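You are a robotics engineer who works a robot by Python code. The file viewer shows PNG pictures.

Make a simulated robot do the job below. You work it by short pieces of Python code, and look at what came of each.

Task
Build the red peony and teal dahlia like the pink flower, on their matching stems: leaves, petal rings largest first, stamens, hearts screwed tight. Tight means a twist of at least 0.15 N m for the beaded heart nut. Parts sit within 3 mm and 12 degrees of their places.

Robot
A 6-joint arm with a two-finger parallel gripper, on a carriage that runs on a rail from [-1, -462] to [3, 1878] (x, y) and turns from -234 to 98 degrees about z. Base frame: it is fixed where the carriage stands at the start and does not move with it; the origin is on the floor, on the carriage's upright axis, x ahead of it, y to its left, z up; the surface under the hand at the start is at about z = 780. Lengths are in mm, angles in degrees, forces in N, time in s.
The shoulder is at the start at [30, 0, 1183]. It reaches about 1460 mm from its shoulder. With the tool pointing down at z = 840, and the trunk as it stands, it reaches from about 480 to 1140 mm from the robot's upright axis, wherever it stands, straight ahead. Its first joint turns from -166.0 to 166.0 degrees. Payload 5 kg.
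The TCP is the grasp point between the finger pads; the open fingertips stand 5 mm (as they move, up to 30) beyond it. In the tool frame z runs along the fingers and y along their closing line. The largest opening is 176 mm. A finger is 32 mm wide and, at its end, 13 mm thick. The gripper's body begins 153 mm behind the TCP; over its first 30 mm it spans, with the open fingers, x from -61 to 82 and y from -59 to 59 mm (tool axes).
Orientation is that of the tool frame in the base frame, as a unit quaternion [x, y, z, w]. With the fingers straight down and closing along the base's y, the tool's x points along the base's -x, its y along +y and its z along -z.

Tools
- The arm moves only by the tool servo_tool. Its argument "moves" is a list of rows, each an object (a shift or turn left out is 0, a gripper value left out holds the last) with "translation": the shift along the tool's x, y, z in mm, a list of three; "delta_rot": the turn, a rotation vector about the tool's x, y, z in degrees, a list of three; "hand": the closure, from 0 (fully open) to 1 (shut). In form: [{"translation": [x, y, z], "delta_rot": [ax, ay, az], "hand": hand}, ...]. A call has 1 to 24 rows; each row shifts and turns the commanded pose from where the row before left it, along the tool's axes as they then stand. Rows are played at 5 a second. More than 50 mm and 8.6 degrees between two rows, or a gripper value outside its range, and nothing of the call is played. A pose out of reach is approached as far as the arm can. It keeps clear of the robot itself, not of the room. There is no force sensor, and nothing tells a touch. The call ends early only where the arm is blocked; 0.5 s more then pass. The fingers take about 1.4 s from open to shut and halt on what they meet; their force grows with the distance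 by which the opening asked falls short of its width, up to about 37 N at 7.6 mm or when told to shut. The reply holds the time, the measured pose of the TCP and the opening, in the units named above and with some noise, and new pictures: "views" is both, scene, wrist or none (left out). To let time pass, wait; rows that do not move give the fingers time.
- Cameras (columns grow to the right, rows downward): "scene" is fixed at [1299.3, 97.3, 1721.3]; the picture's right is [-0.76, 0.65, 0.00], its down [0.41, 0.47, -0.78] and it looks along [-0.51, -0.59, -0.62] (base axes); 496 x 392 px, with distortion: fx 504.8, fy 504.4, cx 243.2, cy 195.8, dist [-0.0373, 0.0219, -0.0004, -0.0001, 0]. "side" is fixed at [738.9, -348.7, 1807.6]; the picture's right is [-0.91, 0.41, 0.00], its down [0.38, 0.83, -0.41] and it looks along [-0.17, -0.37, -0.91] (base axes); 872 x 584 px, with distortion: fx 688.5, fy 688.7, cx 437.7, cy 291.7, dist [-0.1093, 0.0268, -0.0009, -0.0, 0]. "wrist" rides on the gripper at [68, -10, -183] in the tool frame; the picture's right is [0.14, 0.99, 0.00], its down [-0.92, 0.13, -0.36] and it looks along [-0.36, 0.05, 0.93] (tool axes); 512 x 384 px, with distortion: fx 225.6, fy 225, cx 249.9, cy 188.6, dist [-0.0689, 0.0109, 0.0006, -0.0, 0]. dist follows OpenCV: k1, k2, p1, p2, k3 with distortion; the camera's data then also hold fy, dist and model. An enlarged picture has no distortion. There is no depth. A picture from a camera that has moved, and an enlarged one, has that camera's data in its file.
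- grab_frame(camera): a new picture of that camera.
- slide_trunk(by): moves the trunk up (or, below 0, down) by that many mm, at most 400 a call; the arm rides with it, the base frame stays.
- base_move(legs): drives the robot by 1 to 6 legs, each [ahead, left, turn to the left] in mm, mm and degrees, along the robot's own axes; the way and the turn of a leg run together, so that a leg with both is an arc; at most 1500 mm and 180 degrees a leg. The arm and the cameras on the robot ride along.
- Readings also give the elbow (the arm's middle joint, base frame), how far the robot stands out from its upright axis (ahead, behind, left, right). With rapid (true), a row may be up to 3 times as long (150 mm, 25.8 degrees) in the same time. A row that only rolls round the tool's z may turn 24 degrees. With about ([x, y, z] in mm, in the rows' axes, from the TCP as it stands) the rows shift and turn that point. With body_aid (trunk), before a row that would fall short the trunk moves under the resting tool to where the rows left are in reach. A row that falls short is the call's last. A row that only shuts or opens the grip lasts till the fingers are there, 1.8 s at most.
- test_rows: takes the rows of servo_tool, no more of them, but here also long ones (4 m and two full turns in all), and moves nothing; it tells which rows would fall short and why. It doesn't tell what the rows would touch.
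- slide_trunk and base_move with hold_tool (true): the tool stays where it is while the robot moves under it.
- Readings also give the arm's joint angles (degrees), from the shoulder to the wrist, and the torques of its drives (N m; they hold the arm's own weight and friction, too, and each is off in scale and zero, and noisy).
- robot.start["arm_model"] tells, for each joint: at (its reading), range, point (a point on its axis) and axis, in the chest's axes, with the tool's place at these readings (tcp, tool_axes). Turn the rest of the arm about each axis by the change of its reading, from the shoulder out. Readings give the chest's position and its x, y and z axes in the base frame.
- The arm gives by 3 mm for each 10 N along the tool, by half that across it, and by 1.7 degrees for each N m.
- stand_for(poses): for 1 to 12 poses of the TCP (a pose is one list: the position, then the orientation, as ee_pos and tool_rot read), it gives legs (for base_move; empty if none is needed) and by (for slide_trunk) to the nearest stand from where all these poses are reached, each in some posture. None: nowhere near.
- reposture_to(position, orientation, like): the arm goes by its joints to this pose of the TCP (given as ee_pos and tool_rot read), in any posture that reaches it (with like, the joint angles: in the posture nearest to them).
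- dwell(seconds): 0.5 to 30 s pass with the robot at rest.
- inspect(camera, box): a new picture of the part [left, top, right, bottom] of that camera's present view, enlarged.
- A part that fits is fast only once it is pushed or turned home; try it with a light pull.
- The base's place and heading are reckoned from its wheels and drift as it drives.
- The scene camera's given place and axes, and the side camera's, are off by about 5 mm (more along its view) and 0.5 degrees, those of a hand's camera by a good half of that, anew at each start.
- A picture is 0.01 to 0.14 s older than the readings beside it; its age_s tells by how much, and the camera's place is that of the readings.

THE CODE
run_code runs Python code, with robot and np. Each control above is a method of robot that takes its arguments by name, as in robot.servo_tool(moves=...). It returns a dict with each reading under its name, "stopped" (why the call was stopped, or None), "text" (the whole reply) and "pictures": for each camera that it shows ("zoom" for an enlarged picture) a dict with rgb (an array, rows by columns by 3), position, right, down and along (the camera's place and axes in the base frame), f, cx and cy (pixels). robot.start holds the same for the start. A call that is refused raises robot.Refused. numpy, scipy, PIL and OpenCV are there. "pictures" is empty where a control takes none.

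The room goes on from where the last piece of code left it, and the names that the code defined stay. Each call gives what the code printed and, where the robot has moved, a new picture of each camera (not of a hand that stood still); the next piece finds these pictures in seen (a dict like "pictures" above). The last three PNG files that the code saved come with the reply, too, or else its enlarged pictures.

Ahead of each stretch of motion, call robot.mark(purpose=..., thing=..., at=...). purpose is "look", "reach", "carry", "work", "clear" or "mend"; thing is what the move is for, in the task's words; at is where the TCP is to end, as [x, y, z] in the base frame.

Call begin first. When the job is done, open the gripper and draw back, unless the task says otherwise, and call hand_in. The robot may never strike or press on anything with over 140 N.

Request:
begin()

```text
The code runs in /workdir/runs/start0.
t: 0.0
ee_pos: [374.5, -708.6, 1058.0]
tool_rot: [0.0, 1.0, 0.0, 0.0]
finger_gap: 175.9
joint angles: [64.1, 35.9, 0.0, 97.8, 0.0, 46.4, -64.1]
joint torques: [-4.27, -68.96, -3.94, -15.93, 0.18, -0.55, 0.41]
elbow: [213.0, -373.7, 1681.8]
trunk travel left (down, up): [-150.0, 200.0]
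robot x, y, heading: [0.7, 0.5, 0.0]
stands out: [440.0, 247.0, 2108.0, 829.0]
chest position: [-0.4, 0.2, 1182.6]
chest axes: [[1.0, 0.0, 0.0], [0.0, 1.0, 0.0], [0.0, 0.0, 1.0]]
at 0 s; pictures: scene, wrist, side
```

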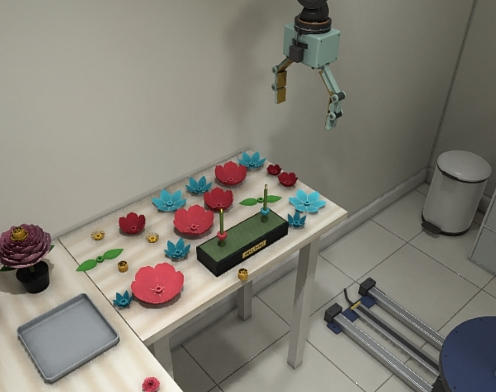

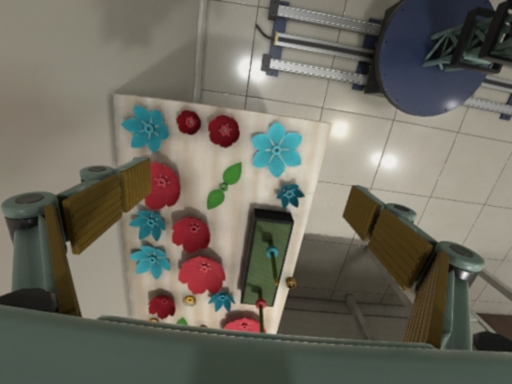

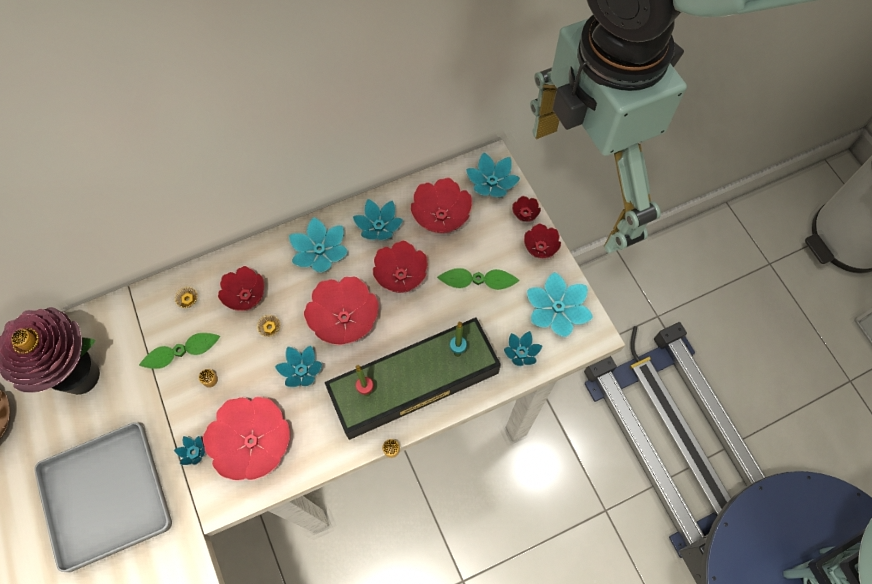

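```python
import json, pprint
print(robot.start.keys())
print(robot.start['text'])
pprint.pprint(robot.start['arm_model'])
for k,v in robot.start['pictures'].items():
    print(k,{a:(b if a!='rgb' else b.shape) for a,b in v.items()})
r=robot.inspect(camera='side',box=[0,280,145,420])
print(r['text'])
r=robot.inspect(camera='scene',box=[0,210,90,300])
r=robot.inspect(camera='side',box=[315,300,515,470])
```

```text
dict_keys(['stopped', 'text', 't', 'ee_pos', 'tool_rot', 'finger_gap', 'joint angles', 'joint torques', 'elbow', 'trunk travel left (down, up)', 'robot x, y, heading', 'stands out', 'chest position', 'chest axes', 'pictures', 'arm_model'])
t: 0.0
ee_pos: [374.5, -708.6, 1058.0]
tool_rot: [0.0, 1.0, 0.0, 0.0]
finger_gap: 175.9
joint angles: [64.1, 35.9, 0.0, 97.8, 0.0, 46.4, -64.1]
joint torques: [-4.27, -68.96, -3.94, -15.93, 0.18, -0.55, 0.41]
elbow: [213.0, -373.7, 1681.8]
trunk travel left (down, up): [-150.0, 200.0]
robot x, y, heading: [0.7, 0.5, 0.0]
stands out: [440.0, 247.0, 2108.0, 829.0]
chest position: [-0.4, 0.2, 1182.6]
chest axes: [[1.0, 0.0, 0.0], [0.0, 1.0, 0.0], [0.0, 0.0, 1.0]]
{'at': [64.07, 35.87, 0.0, 97.77, 0.0, 46.36, -64.07],
 'axis': [[0.0, 0.0, -1.0],
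          [0.8993, 0.4374, 0.0],
          [0.0, 0.0, 0.0],
          [0.8993, 0.4374, 0.0],
          [0.3165, -0.6508, -0.6901],
          [0.8993, 0.4374, -0.0001],
          [0.0, -0.0001, -1.0]],
 'point': [[30.0, 0.0, -178.0],
           [30.0, 0.0, 0.0],
           [80.0, -102.7, 157.9],
           [212.4, -375.1, 500.0],
           [273.7, -501.0, 428.7],
           [374.9, -709.2, 207.9],
           [374.9, -709.2, 137.9]],
 'range': [[-164.0, 164.0],
           [-84.0, 118.0],
           [0.0, 0.0],
           [2.0, 147.0],
           [-164.0, 164.0],
           [-115.0, 115.0],
           [-172.0, 172.0]],
 'slides': [False, False, False, False, False, False, False],
 'tcp': [374.9, -709.2, -125.1],
 'tool_axes': [[-1.0, -0.0001, 0.0],
               [-0.0001, 1.0, -0.0001],
               [0.0, -0.0001, -1.0]]}
scene {'position': array([1299.3,   97.3, 1721.3]), 'right': array([-0.7576,  0.6527,  0.    ]), 'down': array([ 0.4059,  0.4711, -0.7832]), 'along': array([-0.5112, -0.5933, -0.6218]), 'f': 504.8, 'cx': 243.2, 'cy': 195.8, 'fy': 504.4, 'dist': array([-0.0373,  0.0219, -0.0004, -0.0001,  0.    ]), 'model': 'radial', 'age_s': 0.049, 'rgb': (392, 496, 3)}
wrist {'position': array([ 307.5, -717.9, 1241. ]), 'right': array([-0.139 ,  0.9903, -0.0014]), 'down': array([0.9231, 0.1301, 0.3619]), 'along': array([ 0.3585,  0.049 , -0.9322]), 'f': 225.6, 'cx': 249.9, 'cy': 188.6, 'fy': 225.0, 'dist': array([-0.0689,  0.0109,  0.0006, -0.    ,  0.    ]), 'model': 'radial', 'age_s': 0.048, 'rgb': (384, 512, 3)}
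side {'position': array([ 738.9, -348.7, 1807.6]), 'right': array([-0.9107,  0.413 ,  0.    ]), 'down': array([ 0.3775,  0.8326, -0.4054]), 'along': array([-0.1674, -0.3692, -0.9142]), 'f': 688.5, 'cx': 437.7, 'cy': 291.7, 'fy': 688.7, 'dist': array([-0.1093,  0.0268, -0.0009, -0.    ,  0.    ]), 'model': 'radial', 'age_s': 0.044, 'rgb': (584, 872, 3)}
3.97 times; it has an f, cx and cy of its own
at 0 s; pictures: 002_zoom.png, 003_zoom.png, 004_zoom.png
```

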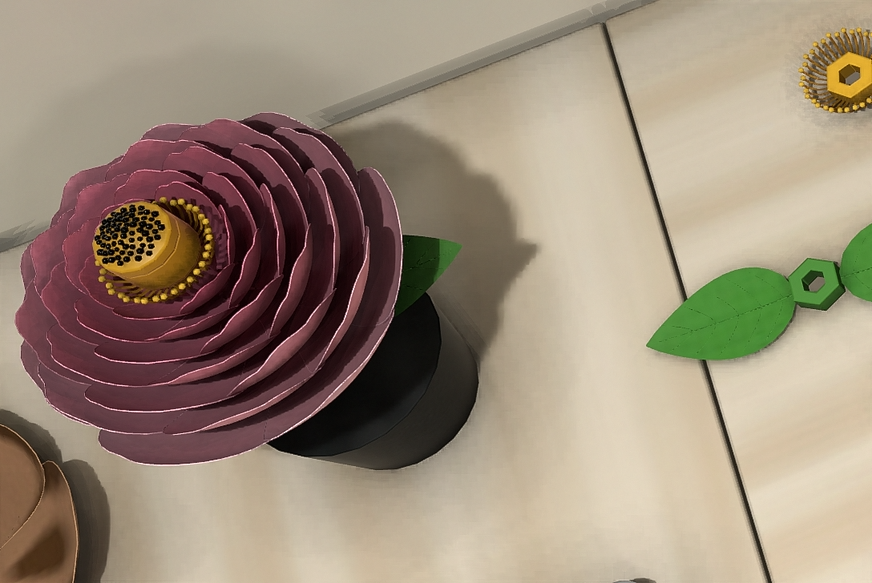

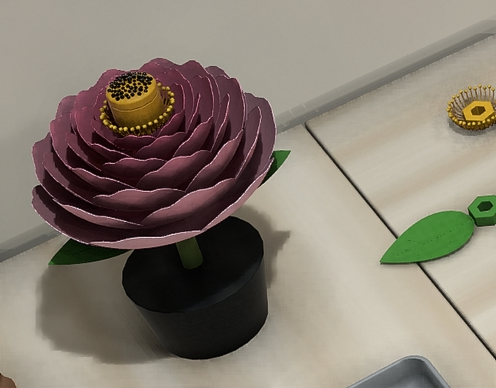

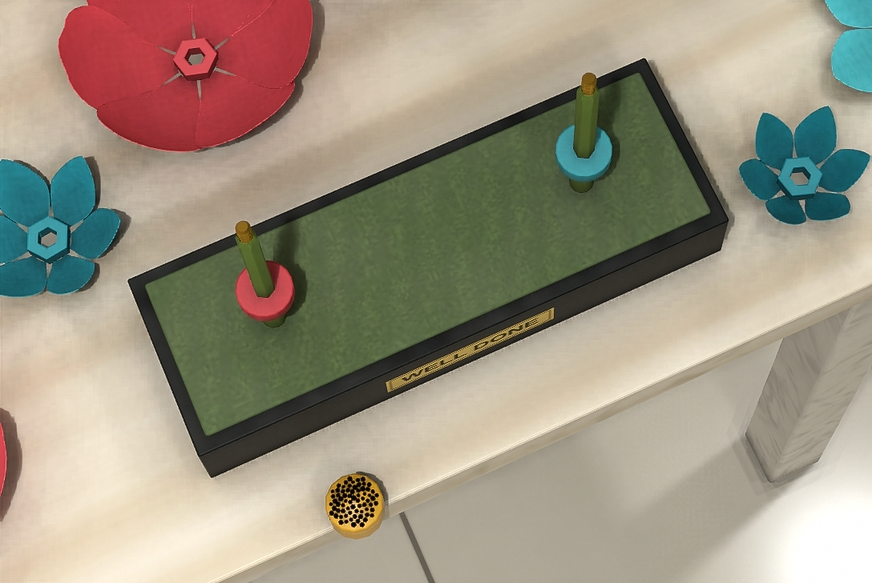

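```python
r=robot.inspect(camera='side',box=[130,255,340,395])
r=robot.inspect(camera='side',box=[280,170,490,350])
r=robot.inspect(camera='side',box=[430,140,640,350])
```

```text
at 0 s; pictures: 005_zoom.png, 006_zoom.png, 007_zoom.png
```

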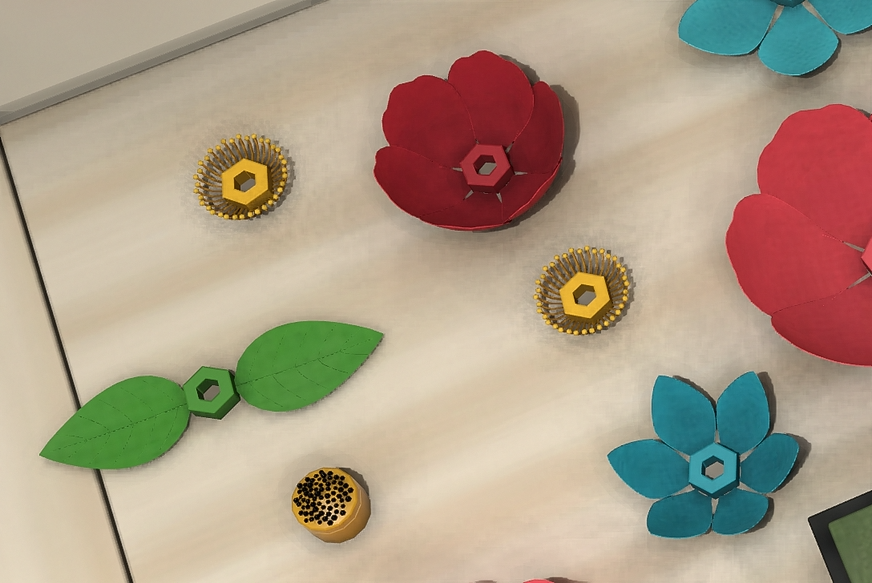

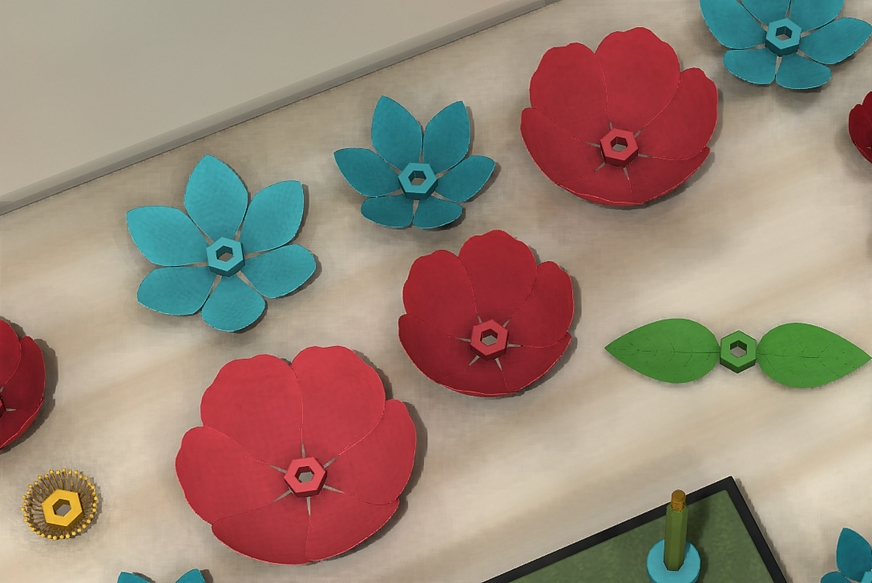

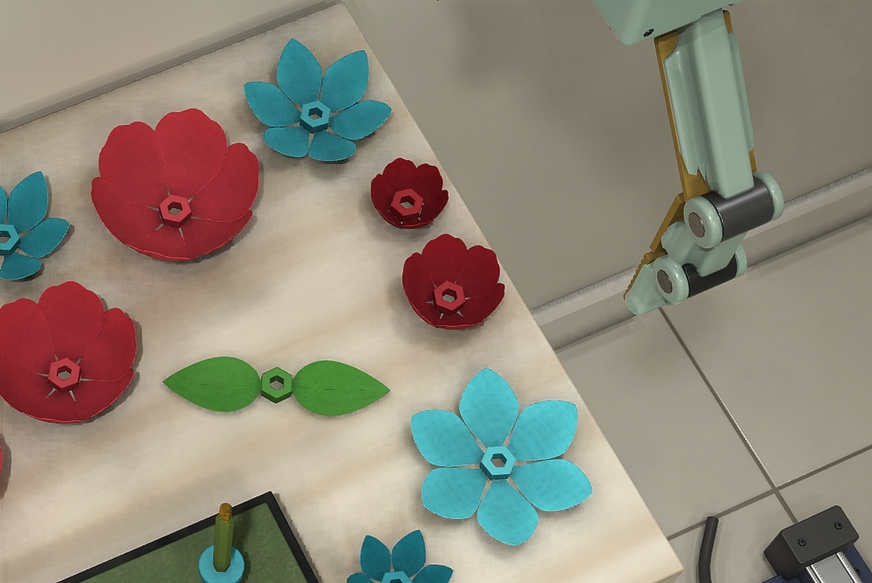

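```python
r=robot.inspect(camera='side',box=[150,350,360,490])
r=robot.inspect(camera='scene',box=[195,175,295,285])
r=robot.inspect(camera='scene',box=[70,195,200,315])
```

```text
at 0 s; pictures: 008_zoom.png, 009_zoom.png, 010_zoom.png
```

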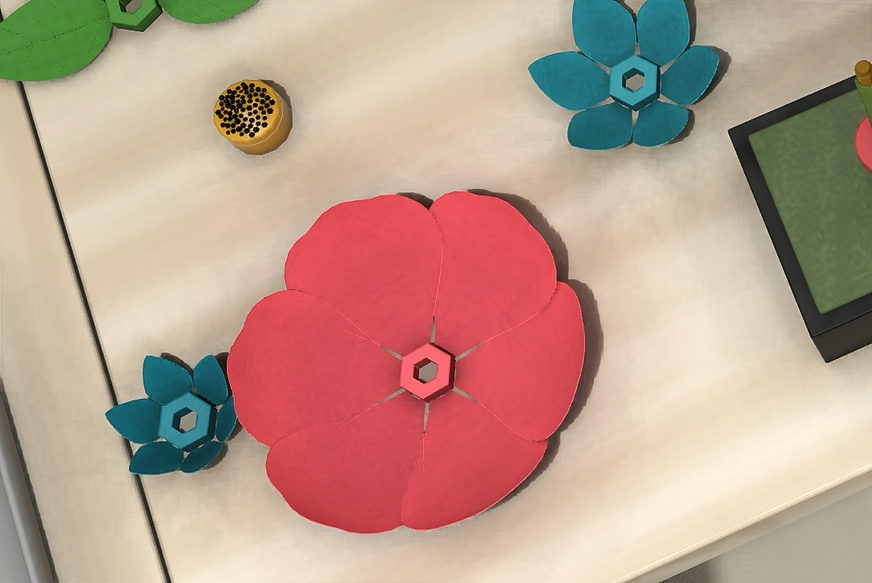

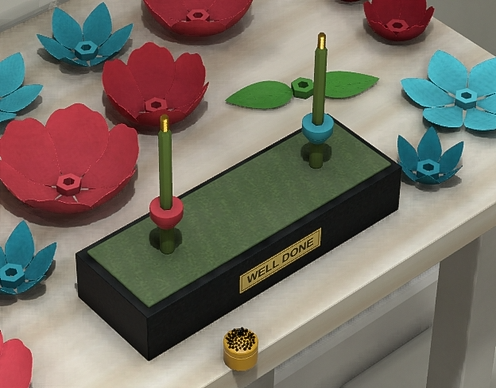

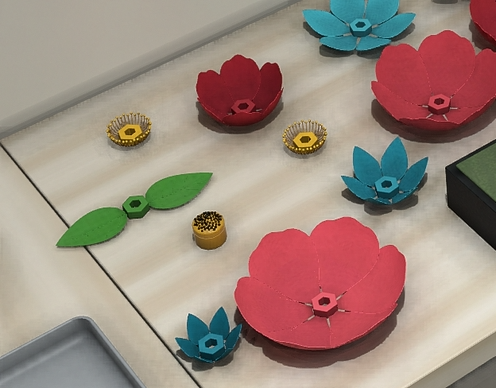

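```python
import time, os, cv2
from PIL import Image
from scipy.spatial.transform import Rotation as Rot
print(os.getcwd())
r=robot.inspect(camera='side',box=[340,350,390,410])
z=r['pictures']['zoom']; print(r['text']); print({a:(b if a!='rgb' else b.shape) for a,b in z.items()})
r=robot.inspect(camera='side',box=[435,310,485,370])
z=r['pictures']['zoom']; print(r['text']); print({a:(b if a!='rgb' else b.shape) for a,b in z.items()})
r=robot.inspect(camera='scene',box=[110,340,190,392])
z=r['pictures']['zoom']; print(r['text']); print({a:(b if a!='rgb' else b.shape) for a,b in z.items()})
```

```text
/workdir/runs/start0
9.63 times; it has an f, cx and cy of its own
{'position': array([ 738.9, -348.7, 1807.6]), 'right': array([-0.9107,  0.413 ,  0.    ]), 'down': array([ 0.3775,  0.8326, -0.4054]), 'along': array([-0.1674, -0.3692, -0.9142]), 'f': 6630.5, 'cx': 1139.1, 'cy': -562.0, 'age_s': 0.044, 'rgb': (583, 872, 3)}
9.70 times; it has an f, cx and cy of its own
{'position': array([ 738.9, -348.7, 1807.6]), 'right': array([-0.9107,  0.413 ,  0.    ]), 'down': array([ 0.3775,  0.8326, -0.4054]), 'along': array([-0.1674, -0.3692, -0.9142]), 'f': 6677.9, 'cx': 218.9, 'cy': -177.9, 'age_s': 0.044, 'rgb': (583, 872, 3)}
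6.14 times; it has an f, cx and cy of its own
{'position': array([1299.3,   97.3, 1721.3]), 'right': array([-0.7576,  0.6527,  0.    ]), 'down': array([ 0.4059,  0.4711, -0.7832]), 'along': array([-0.5112, -0.5933, -0.6218]), 'f': 3097.1, 'cx': 823.1, 'cy': -852.2, 'age_s': 0.049, 'rgb': (388, 496, 3)}
at 0 s; pictures: 011_zoom.png, 012_zoom.png, 013_zoom.png
```

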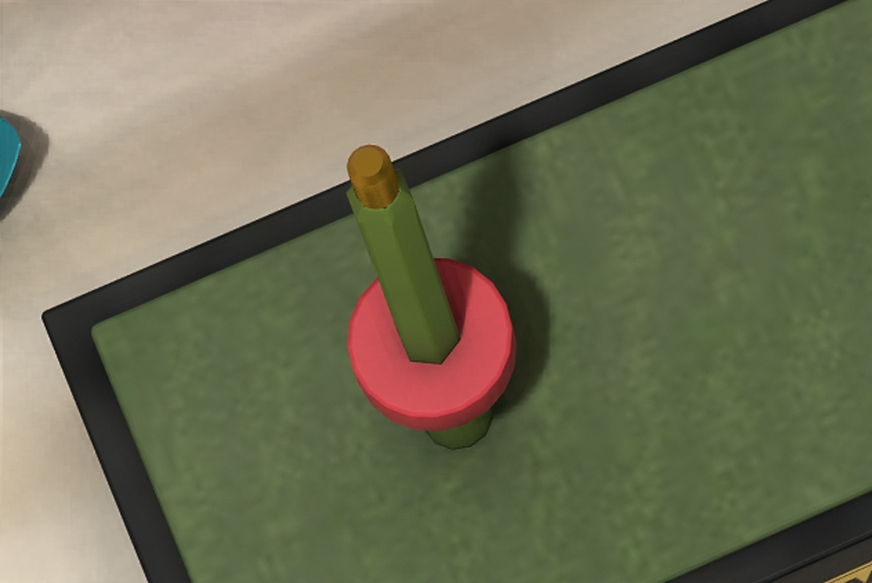

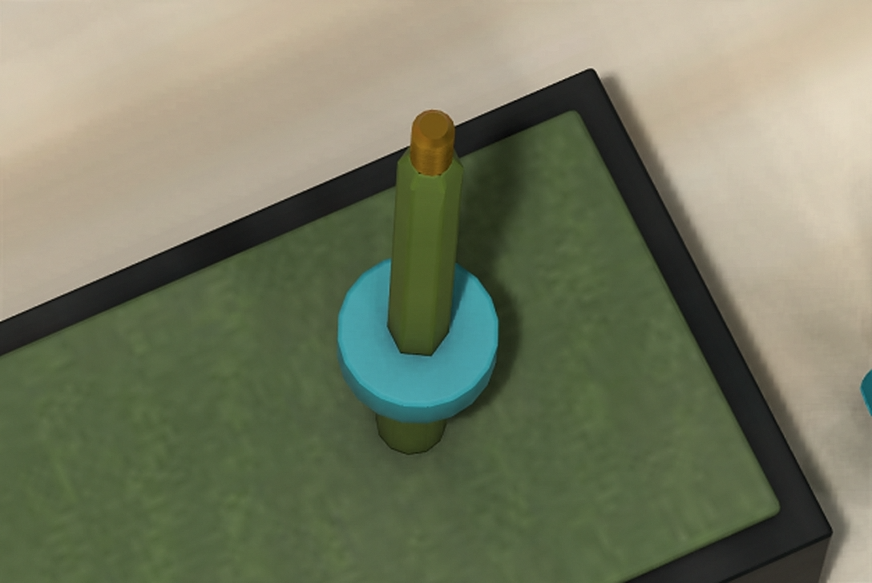

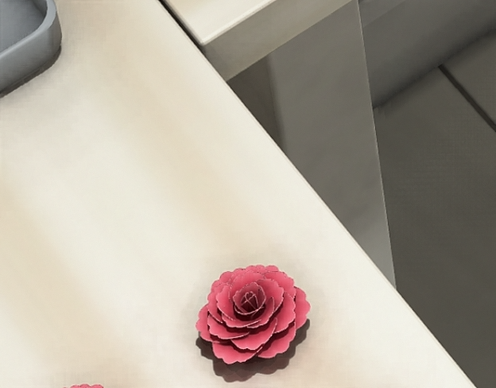

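```python
import pickle
def cam_of(p):
    return dict(pos=np.array(p['position'],float),R=np.array([p['right'],p['down'],p['along']],float),f=float(p['f']),cx=float(p['cx']),cy=float(p['cy']))
def orth(R):
    u,s,vt=np.linalg.svd(R); return u@vt
def proj(c,P):
    P=np.asarray(P,float); q=(P-c['pos'])@c['R'].T
    return np.stack([c['cx']+c['f']*q[...,0]/q[...,2],c['cy']+c['f']*q[...,1]/q[...,2]],-1)
def ray(c,uv):
    uv=np.asarray(uv,float)
    d=np.stack([(uv[...,0]-c['cx'])/c['f'],(uv[...,1]-c['cy'])/c['f'],np.ones(uv.shape[:-1])],-1)@c['R']
    return d/np.linalg.norm(d,axis=-1,keepdims=True)
def onz(c,uv,z):
    d=ray(c,uv); t=(z-c['pos'][2])/d[...,2]
    return c['pos']+d*t[...,None]
def tri(obs):
    A=np.zeros((3,3));b=np.zeros(3)
    for c,uv in obs:
        d=ray(c,uv);M=np.eye(3)-np.outer(d,d);A+=M;b+=M@c['pos']
    P=np.linalg.solve(A,b)
    res=[np.linalg.norm(np.cross(P-c['pos'],ray(c,uv))) for c,uv in obs]
    return P,res
def zoom(camera,box):
    z=robot.inspect(camera=camera,box=[int(round(b)) for b in box])['pictures']['zoom']
    c=cam_of(z); c['R']=orth(c['R']); c['rgb']=z['rgb']; c['name']=camera
    return c
SIZE={'side':(872,584),'scene':(496,392),'wrist':(512,384)}
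def mosaic(camera,box,k=6):
    W,H=SIZE[camera]; w,h=W/k,H/k
    f0=robot.start['pictures'][camera]['f']; F=f0*k
    tiles=[]
    nx=max(1,int(np.ceil((box[2]-box[0]-w)/(w*0.8)))+1); ny=max(1,int(np.ceil((box[3]-box[1]-h)/(h*0.8)))+1)
    for y in np.linspace(box[1],max(box[1],box[3]-h),ny):
        for x in np.linspace(box[0],max(box[0],box[2]-w),nx):
            tiles.append(zoom(camera,[x,y,min(W,x+w),min(H,y+h)]))
    ex=np.array([[(-t['cx'])/t['f'],(-t['cy'])/t['f'],(t['rgb'].shape[1]-1-t['cx'])/t['f'],(t['rgb'].shape[0]-1-t['cy'])/t['f']] for t in tiles])
    x0,y0=ex[:,0].min(),ex[:,1].min(); x1,y1=ex[:,2].max(),ex[:,3].max()
    cx,cy=-x0*F,-y0*F; Wm,Hm=int((x1-x0)*F)+1,int((y1-y0)*F)+1
    acc=np.zeros((Hm,Wm,3),np.float32);wt=np.zeros((Hm,Wm),np.float32)
    for t in tiles:
        s=F/t['f'];M=np.array([[s,0,cx-s*t['cx']],[0,s,cy-s*t['cy']]])
        hh,ww=t['rgb'].shape[:2]
        m=np.minimum.outer(np.minimum(np.arange(hh),np.arange(hh)[::-1]),np.minimum(np.arange(ww),np.arange(ww)[::-1])).astype(np.float32)
        m=np.clip(m-2,0,30)
        mw=cv2.warpAffine(m,M,(Wm,Hm))
        acc+=cv2.warpAffine(t['rgb'].astype(np.float32),M,(Wm,Hm),flags=cv2.INTER_CUBIC)*mw[...,None];wt+=mw
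    img=np.clip(acc/np.maximum(wt,1e-6)[...,None],0,255).astype(np.uint8)
    return dict(pos=np.mean([t['pos'] for t in tiles],0),R=orth(np.mean([t['R'] for t in tiles],0)),f=F,cx=cx,cy=cy,rgb=img,name=camera)
t0=time.time()
S0=mosaic('side',[120,130,640,500]); print(S0['rgb'].shape,time.time()-t0)
C0=mosaic('scene',[60,135,350,335]); print(C0['rgb'].shape,time.time()-t0)
Image.fromarray(S0['rgb']).save('S0.png');Image.fromarray(C0['rgb']).save('C0.png')
print(robot.grab_frame(camera='side')['t'])
```

```text
(2294, 3215, 3) 52.314871311187744
(1209, 1752, 3) 69.34866452217102
Traceback (most recent call last):
  File "code5", line 54, in <module>
    print(robot.grab_frame(camera='side')['t'])
          ~~~~~~~~~~~~~~~~~~~~~~~~~~~~~~~^^^^^
KeyError: 't'
at 0 s; pictures: C0.png
```

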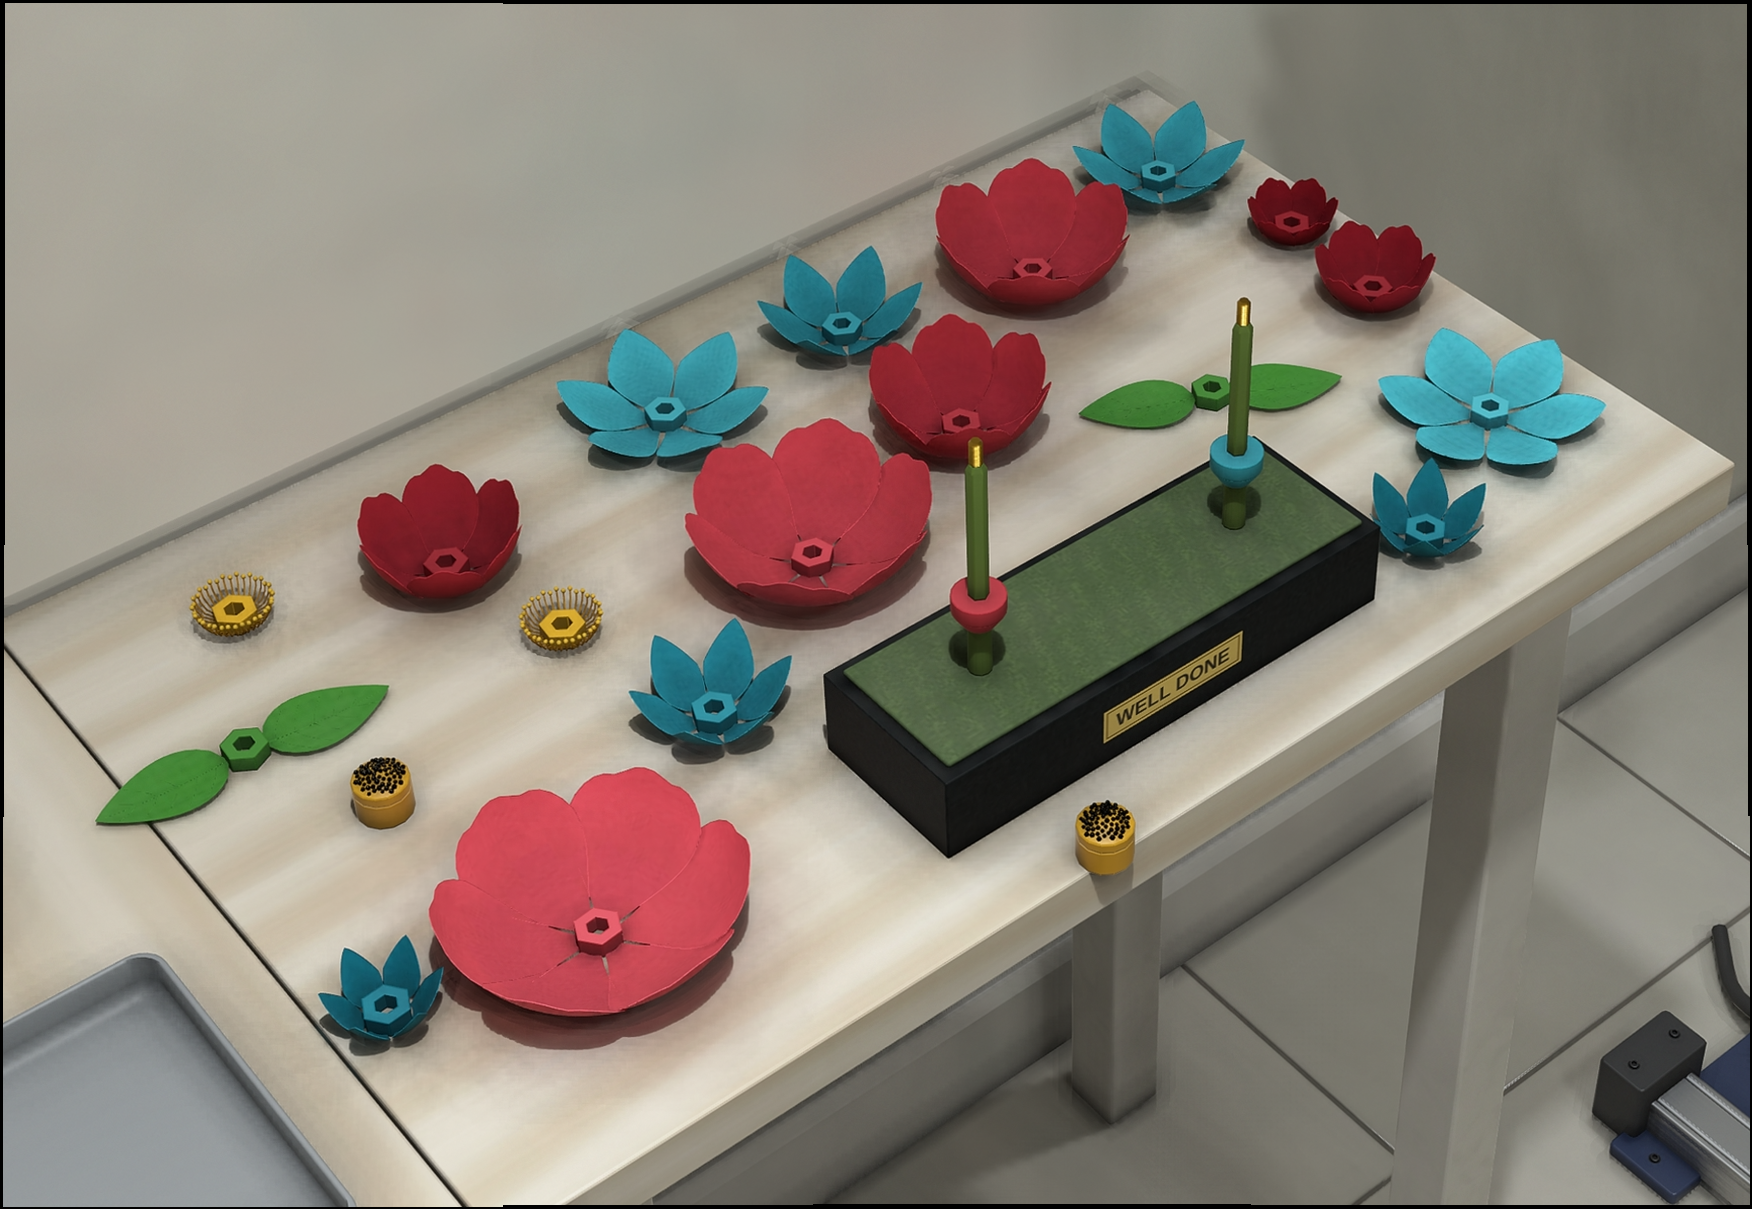

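View /workdir/runs/start0/S0.png

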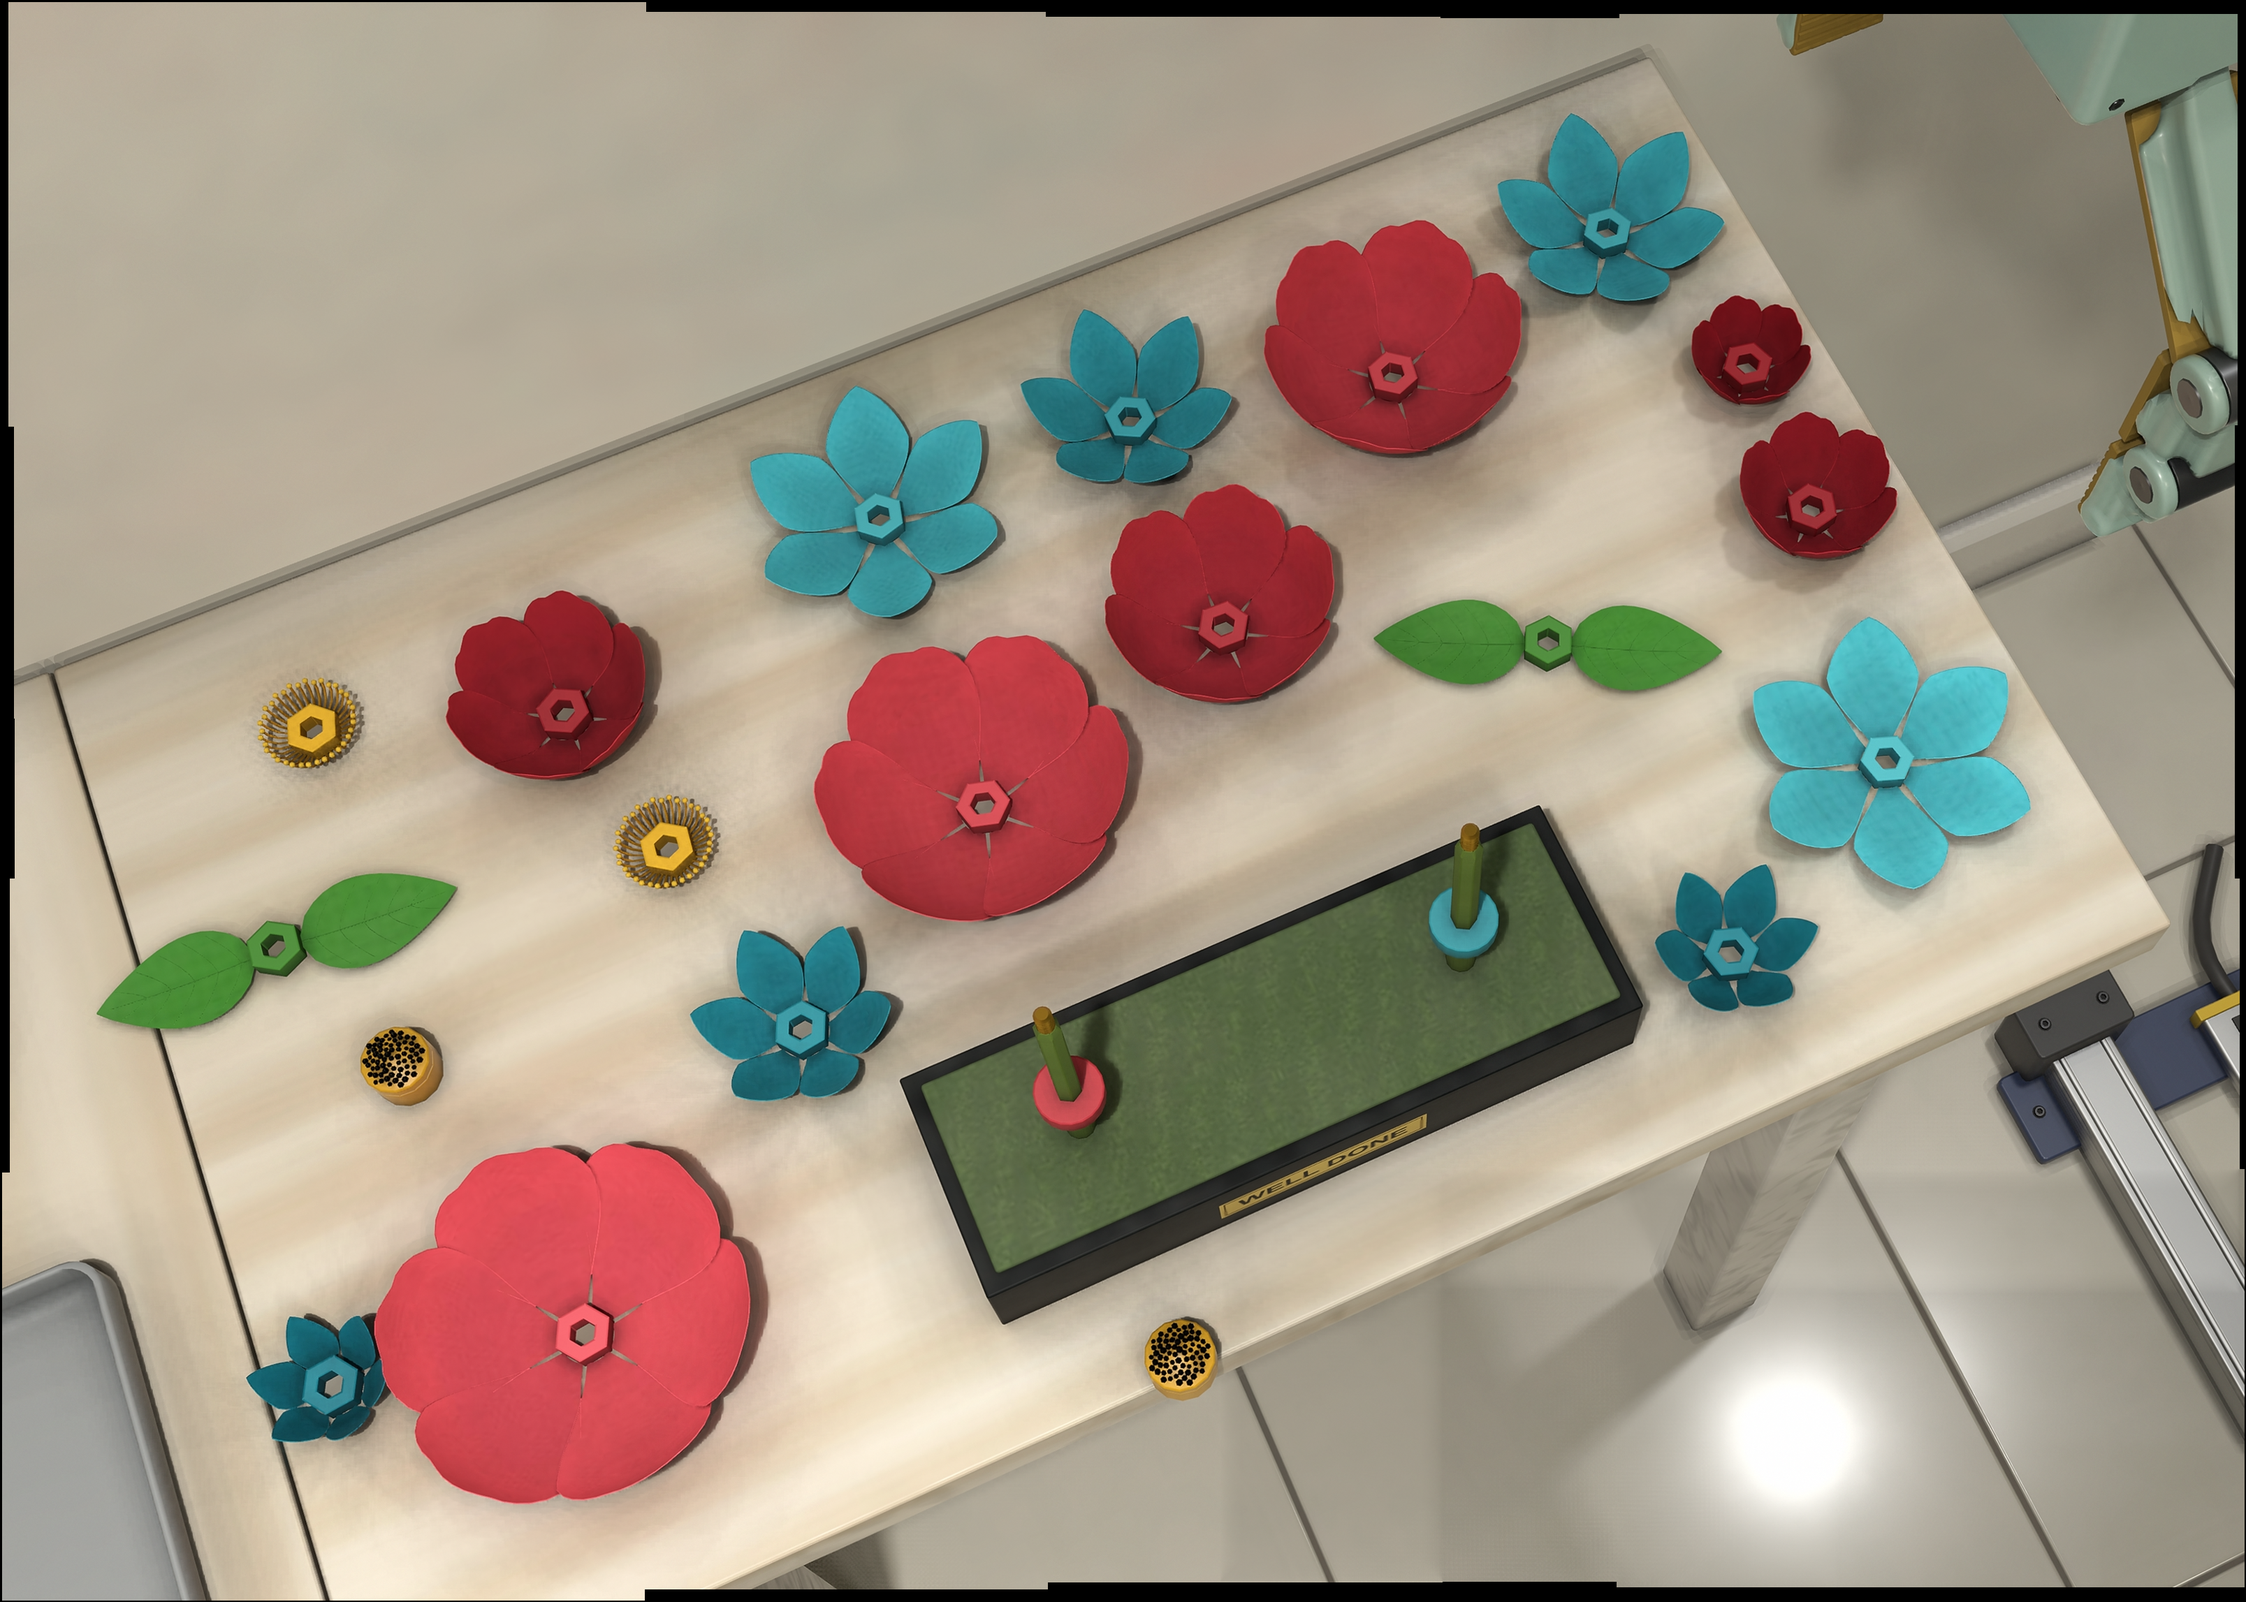

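```python
t0=time.time()
W0=mosaic('wrist',[110,90,340,345],k=6); print(W0['rgb'].shape,time.time()-t0)
Image.fromarray(W0['rgb']).save('W0.png')
print({k:v for k,v in W0.items() if k!='rgb'})
pickle.dump((S0,C0,W0),open('m0.pkl','wb'))
```

```text
(1613, 1476, 3) 18.38734722137451
{'pos': array([ 307.5, -717.9, 1241. ]), 'R': array([[-0.13900795,  0.99029027, -0.00140449],
       [ 0.92310645,  0.13009053,  0.36187145],
       [ 0.35854048,  0.04900651, -0.93222695]]), 'f': 1353.6, 'cx': np.float64(899.1787481321601), 'cy': np.float64(618.0797608746951), 'name': 'wrist'}
at 0 s; pictures: W0.png
```

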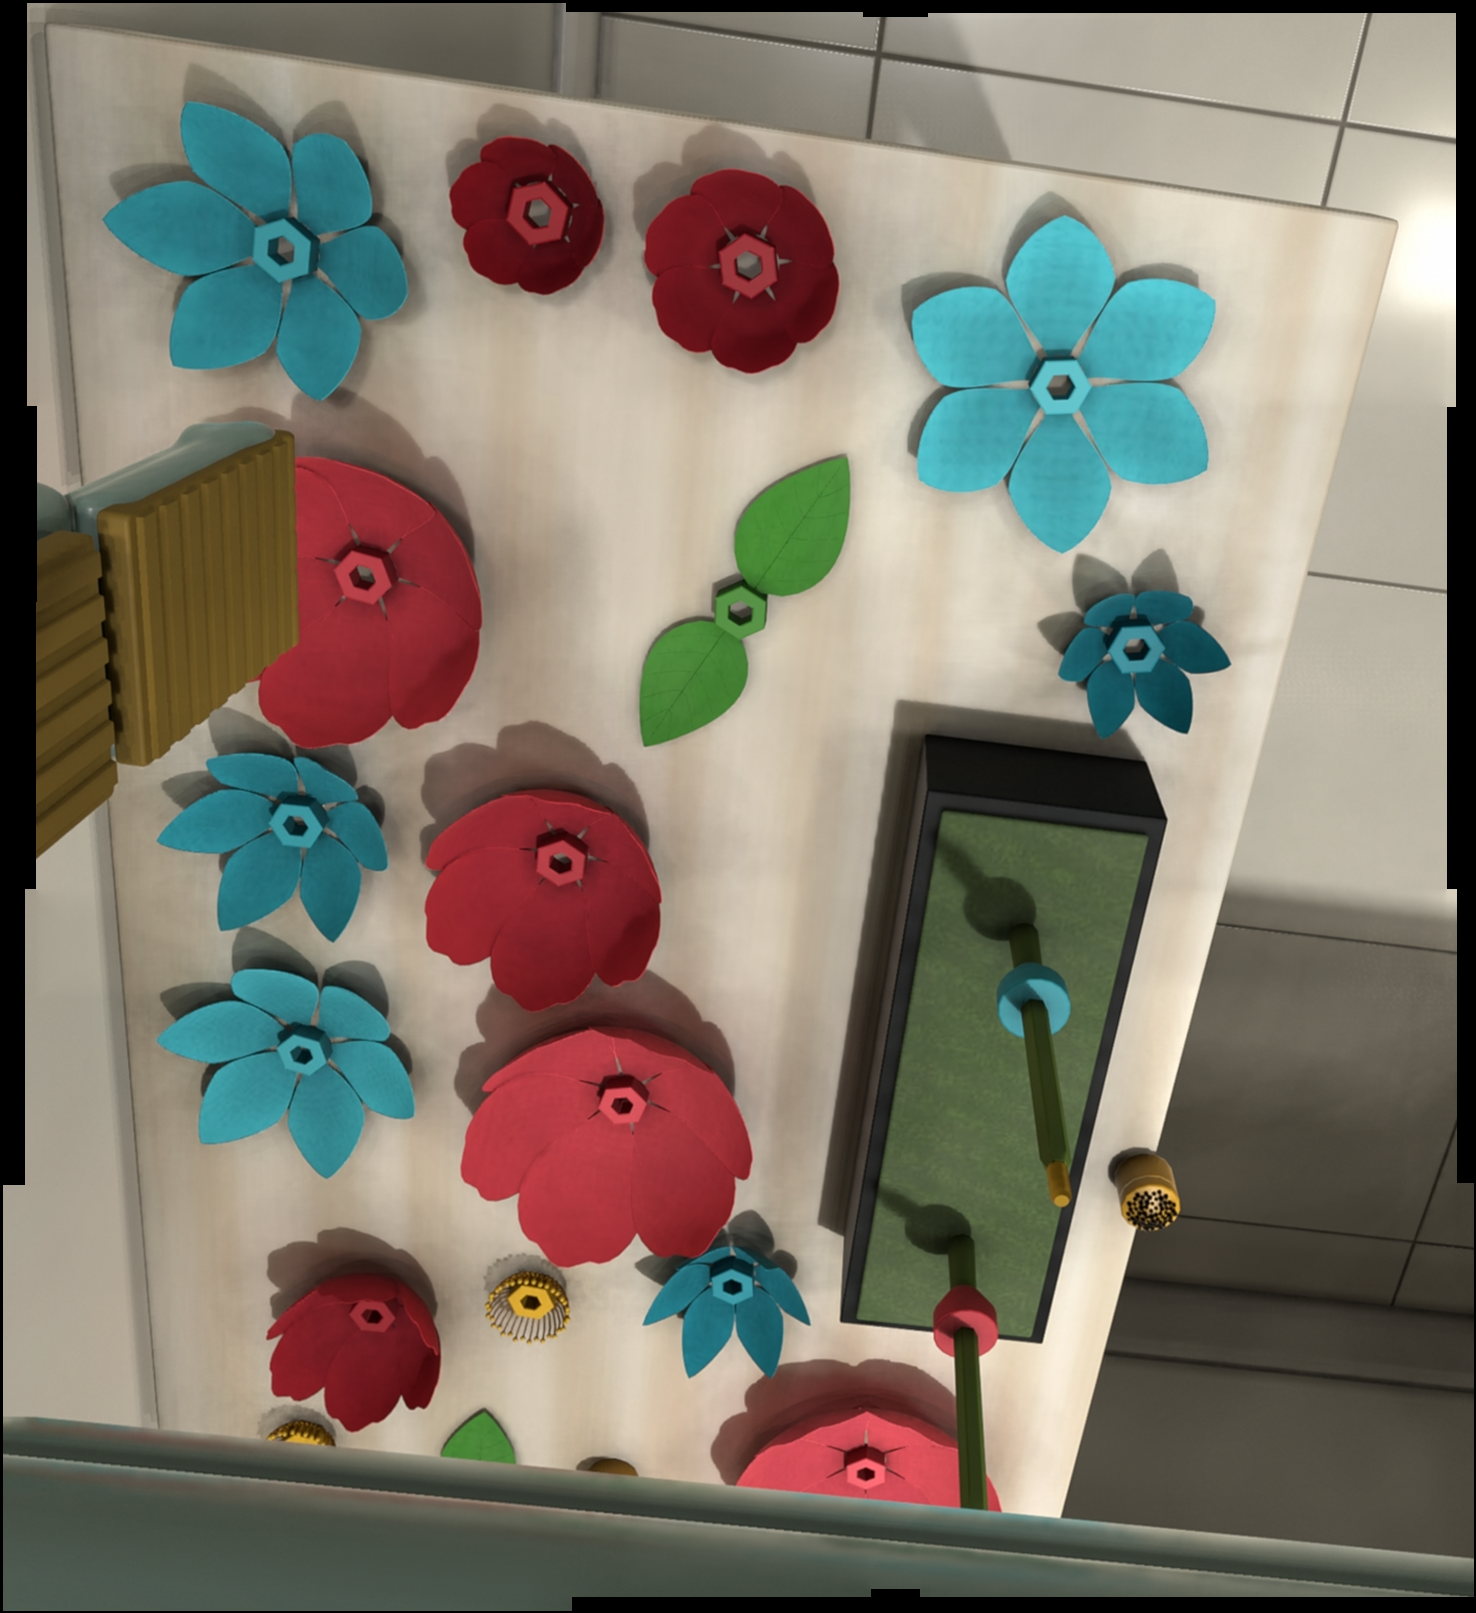

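```python
k=3215/2276
sidepx={'R1':(591,1352),'R2':(996,816),'R3':(1411,380),'R4':(1240,635),'R5':(571,721),'R6':(1836,514),'R7':(1771,370),
'T1':(1912,770),'T2':(890,524),'T3':(1628,233),'T4':(1145,423),'T5':(812,1042),'T6':(1755,965),'T7':(335,1404),
'La':(1568,649),'Lb':(278,959),'Sa':(676,858),'Sb':(316,738),'stR':(1056,1028),'stT':(1490,843),'Ha':(1196,1370),'Hb':(399,1072)}
scenepx={'R1':(598,926),'R2':(812,551),'R3':(1033,268),'R4':(960,421),'R5':(446,561),'R6':(1373,286),'R7':(1291,221),
'T1':(1490,405),'T2':(665,408),'T3':(1158,170),'T4':(841,323),'T5':(714,706),'T6':(1426,527),'T7':(386,1003),
'La':(1210,386),'Lb':(244,743),'Sa':(561,623),'Sb':(234,608),'stR':(976,441),'stT':(1244,301),'Ha':(1106,820),'Hb':(380,776)}
wristpx={'R1':(866,1473),'R2':(622,1105),'R3':(362,576),'R4':(560,862),'R5':(372,1316),'R6':(748,265),'R7':(539,211),
'T1':(1060,386),'T2':(301,1055),'T3':(281,250),'T4':(296,825),'T5':(732,1286),'T6':(1136,649),
'La':(740,611),'Sa':(530,1302),'stT':(1061,1199),'Ha':(1151,1208)}
for n in sidepx:
    o=[(S0,np.array(sidepx[n])*k),(C0,scenepx[n])]
    P,res=tri(o); s=f"{n:4s} {P.round(1)} {np.round(res,1)}"
    if n in wristpx:
        P,res=tri([o[0],(W0,wristpx[n])]); s+=f"  side+wrist {P.round(1)} {np.round(res,1)}"
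    print(s)
```

```text
R1   [ 913.9 -662.1  771.2] [4.7 4.7]  side+wrist [ 906.5 -650.6  795.3] [0.5 0.5]
R2   [ 708.9 -794.7  766.8] [4. 4.]  side+wrist [ 707.1 -778.1  796. ] [0.8 0.8]
R3   [ 481.9 -907.1  759.8] [3.2 3.2]  side+wrist [ 489.2 -883.1  797.2] [1.3 1.3]
R4   [ 593.  -828.6  762.6] [4.1 4.1]  side+wrist [ 595.1 -808.9  796.4] [0.9 0.9]
R5   [ 844.5 -898.7  769.1] [3.6 3.6]  side+wrist [ 839.3 -880.2  795.7] [1.1 1.1]
R6   [ 350.1 -782.1  754.6] [3.9 3.9]  side+wrist [ 364.9 -759.3  801.5] [0.6 0.6]
R7   [ 343.3 -852.6  755.4] [3.9 3.9]  side+wrist [ 357.9 -826.3  801.1] [1.3 1.3]
T1   [ 377.2 -670.   756.8] [4.8 4.8]  side+wrist [ 389.  -653.6  799.1] [0.2 0.2]
T2   [ 701.3 -929.5  766.3] [3.2 3.2]  side+wrist [ 700.4 -908.7  795.9] [1.4 1.4]
T3   [ 367.4 -936.2  756.2] [3.1 3.1]  side+wrist [ 381.2 -907.4  800.1] [1.6 1.6]
T4   [ 590.  -932.5  762.1] [3.2 3.2]  side+wrist [ 593.  -908.5  796.7] [1.7 1.7]
T5   [ 803.9 -738.2  768.7] [4.3 4.3]  side+wrist [ 799.2 -723.9  795.7] [0.7 0.7]
T6   [ 470.4 -623.5  759.6] [4.9 4.9]  side+wrist [ 477.5 -609.8  798.4] [0.3 0.3]
T7   [1000.9 -681.   773.8] [4.8 4.8]
La   [ 476.9 -770.9  759.5] [4.3 4.3]  side+wrist [ 483.6 -751.1  797.9] [1. 1.]
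Lb   [ 974.2 -849.5  772.4] [4.1 4.1]
Sa   [ 826.1 -828.4  768.2] [4. 4.]  side+wrist [ 821.  -811.2  795.9] [1. 1.]
Sb   [ 936.2 -931.   771.9] [3.6 3.6]
stR  [ 722.5 -648.7  934.2] [3.3 3.3]
stT  [ 572.4 -650.4  930.4] [3.6 3.6]  side+wrist [ 575.6 -637.3  959.1] [0.4 0.4]
Ha   [ 721.7 -566.6  777.7] [4.8 4.8]  side+wrist [ 719.  -556.2  807.6] [0.5 0.5]
Hb   [ 943.4 -783.9  782.9] [3.9 3.9]
at 0 s; pictures: none, as the robot has not moved
```

```python
from scipy.optimize import least_squares, minimize
from scipy import ndimage as ndi
def pert(c,p):
    d=dict(c); d['pos']=c['pos']+p[:3]; d['R']=c['R']@Rot.from_rotvec(np.radians(p[3:6])).as_matrix().T
    return d
hubs=[n for n in sidepx if n[0] in 'RTLS']
others=['stR','stT','Ha','Hb']
def ba0(obs):
    names=hubs+others
    x0=np.zeros(18+1+2*len(hubs)+3*len(others)); x0[18]=790
    for i,n in enumerate(hubs): x0[19+2*i:21+2*i]=onz(S0,obs['side'][n],790)[:2]
    b=19+2*len(hubs)
    for i,n in enumerate(others): x0[b+3*i:b+3*i+3]=onz(S0,obs['side'][n],950 if n[0]=='s' else 800)
    def un(x):
        cams={'side':pert(S0,x[:6]),'scene':pert(C0,x[6:12]),'wrist':pert(W0,x[12:18])}
        P={n:np.r_[x[19+2*i:21+2*i],x[18]] for i,n in enumerate(hubs)}
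        P.update({n:x[b+3*i:b+3*i+3] for i,n in enumerate(others)})
        return cams,P
    def f(x):
        cams,P=un(x); r=[]
        for cn in cams:
            for n,uv in obs[cn].items(): r+=list((proj(cams[cn],P[n])-uv)/(1.0 if n[0]!='H' else 3))
        r+=list(x[:3]/6)+list(x[3:6]/.5)+list(x[6:9]/6)+list(x[9:12]/.5)+list(x[12:15]/3)+list(x[15:18]/.3)
        return np.array(r)
    s=least_squares(f,x0); return s,un(s.x)
obs={'side':{n:np.array(v)*k for n,v in sidepx.items()},'scene':{n:np.array(v,float) for n,v in scenepx.items()},'wrist':{n:np.array(v,float) for n,v in wristpx.items()}}
s,(cams,P)=ba0(obs)
np.set_printoptions(suppress=True,linewidth=200)
print(s.x[:19].round(2),np.sqrt(np.mean(s.fun**2)))
for n in P: print(n,P[n].round(1))
def topview(c,ctr,half=15,res=0.1,z=None):
    g=np.arange(-half,half,res)+res/2
    X,Y=np.meshgrid(ctr[0]+g,ctr[1]-g)
    uv=proj(c,np.stack([X,Y,np.full_like(X,ctr[2] if z is None else z)],-1)).astype(np.float32)
    return cv2.remap(c['rgb'],uv[...,0],uv[...,1],cv2.INTER_CUBIC)
def tile(ims,ncol):
    h=max(i.shape[0] for i in ims);w=max(i.shape[1] for i in ims)
    nr=(len(ims)+ncol-1)//ncol; out=np.zeros((nr*(h+2),ncol*(w+2),3),np.uint8)
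    for i,im in enumerate(ims):
        r,c=divmod(i,ncol); out[r*(h+2):r*(h+2)+im.shape[0],c*(w+2):c*(w+2)+im.shape[1]]=im
    return out
def lab(im,t,col=(255,255,255)):
    im=np.ascontiguousarray(im); cv2.putText(im,t,(4,16),cv2.FONT_HERSHEY_SIMPLEX,0.55,(0,0,0),3); cv2.putText(im,t,(4,16),cv2.FONT_HERSHEY_SIMPLEX,0.55,col,1); return im
def save(im,name): Image.fromarray(im).save(name)
save(tile([lab(topview(cams['side'],P[n]),n) for n in hubs],6),'hubs.png')
```

```text
[  3.34   1.45  -2.89  -0.03  -0.01  -0.18  -2.14   0.94   2.07   0.19   0.71   0.11  -0.3   -0.6    0.21  -0.07   0.17  -0.06 789.94] 0.4374797724253869
R1 [ 909.7 -651.5  789.9]
R2 [ 709.4 -779.5  789.9]
R3 [ 489.9 -885.5  789.9]
R4 [ 596.9 -810.5  789.9]
R5 [ 841.8 -882.5  789.9]
R6 [ 364.2 -761.1  789.9]
R7 [ 357.1 -829.4  789.9]
T1 [ 389.3 -653.5  789.9]
T2 [ 702.2 -911.1  789.9]
T3 [ 380.4 -911.3  789.9]
T4 [ 594.4 -911.2  789.9]
T5 [ 802.  -725.1  789.9]
T6 [ 478.8 -609.4  789.9]
T7 [ 995.3 -671.2  789.9]
La [ 484.9 -752.4  789.9]
Lb [ 968.9 -836.1  789.9]
Sa [ 823.8 -813.1  789.9]
Sb [ 931.6 -915.9  789.9]
stR [ 723.4 -637.2  954.1]
stT [ 578.  -636.9  954.2]
Ha [ 722.1 -556.1  801.5]
Hb [ 938.8 -771.6  800.8]
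at 0 s; pictures: hubs.png
```

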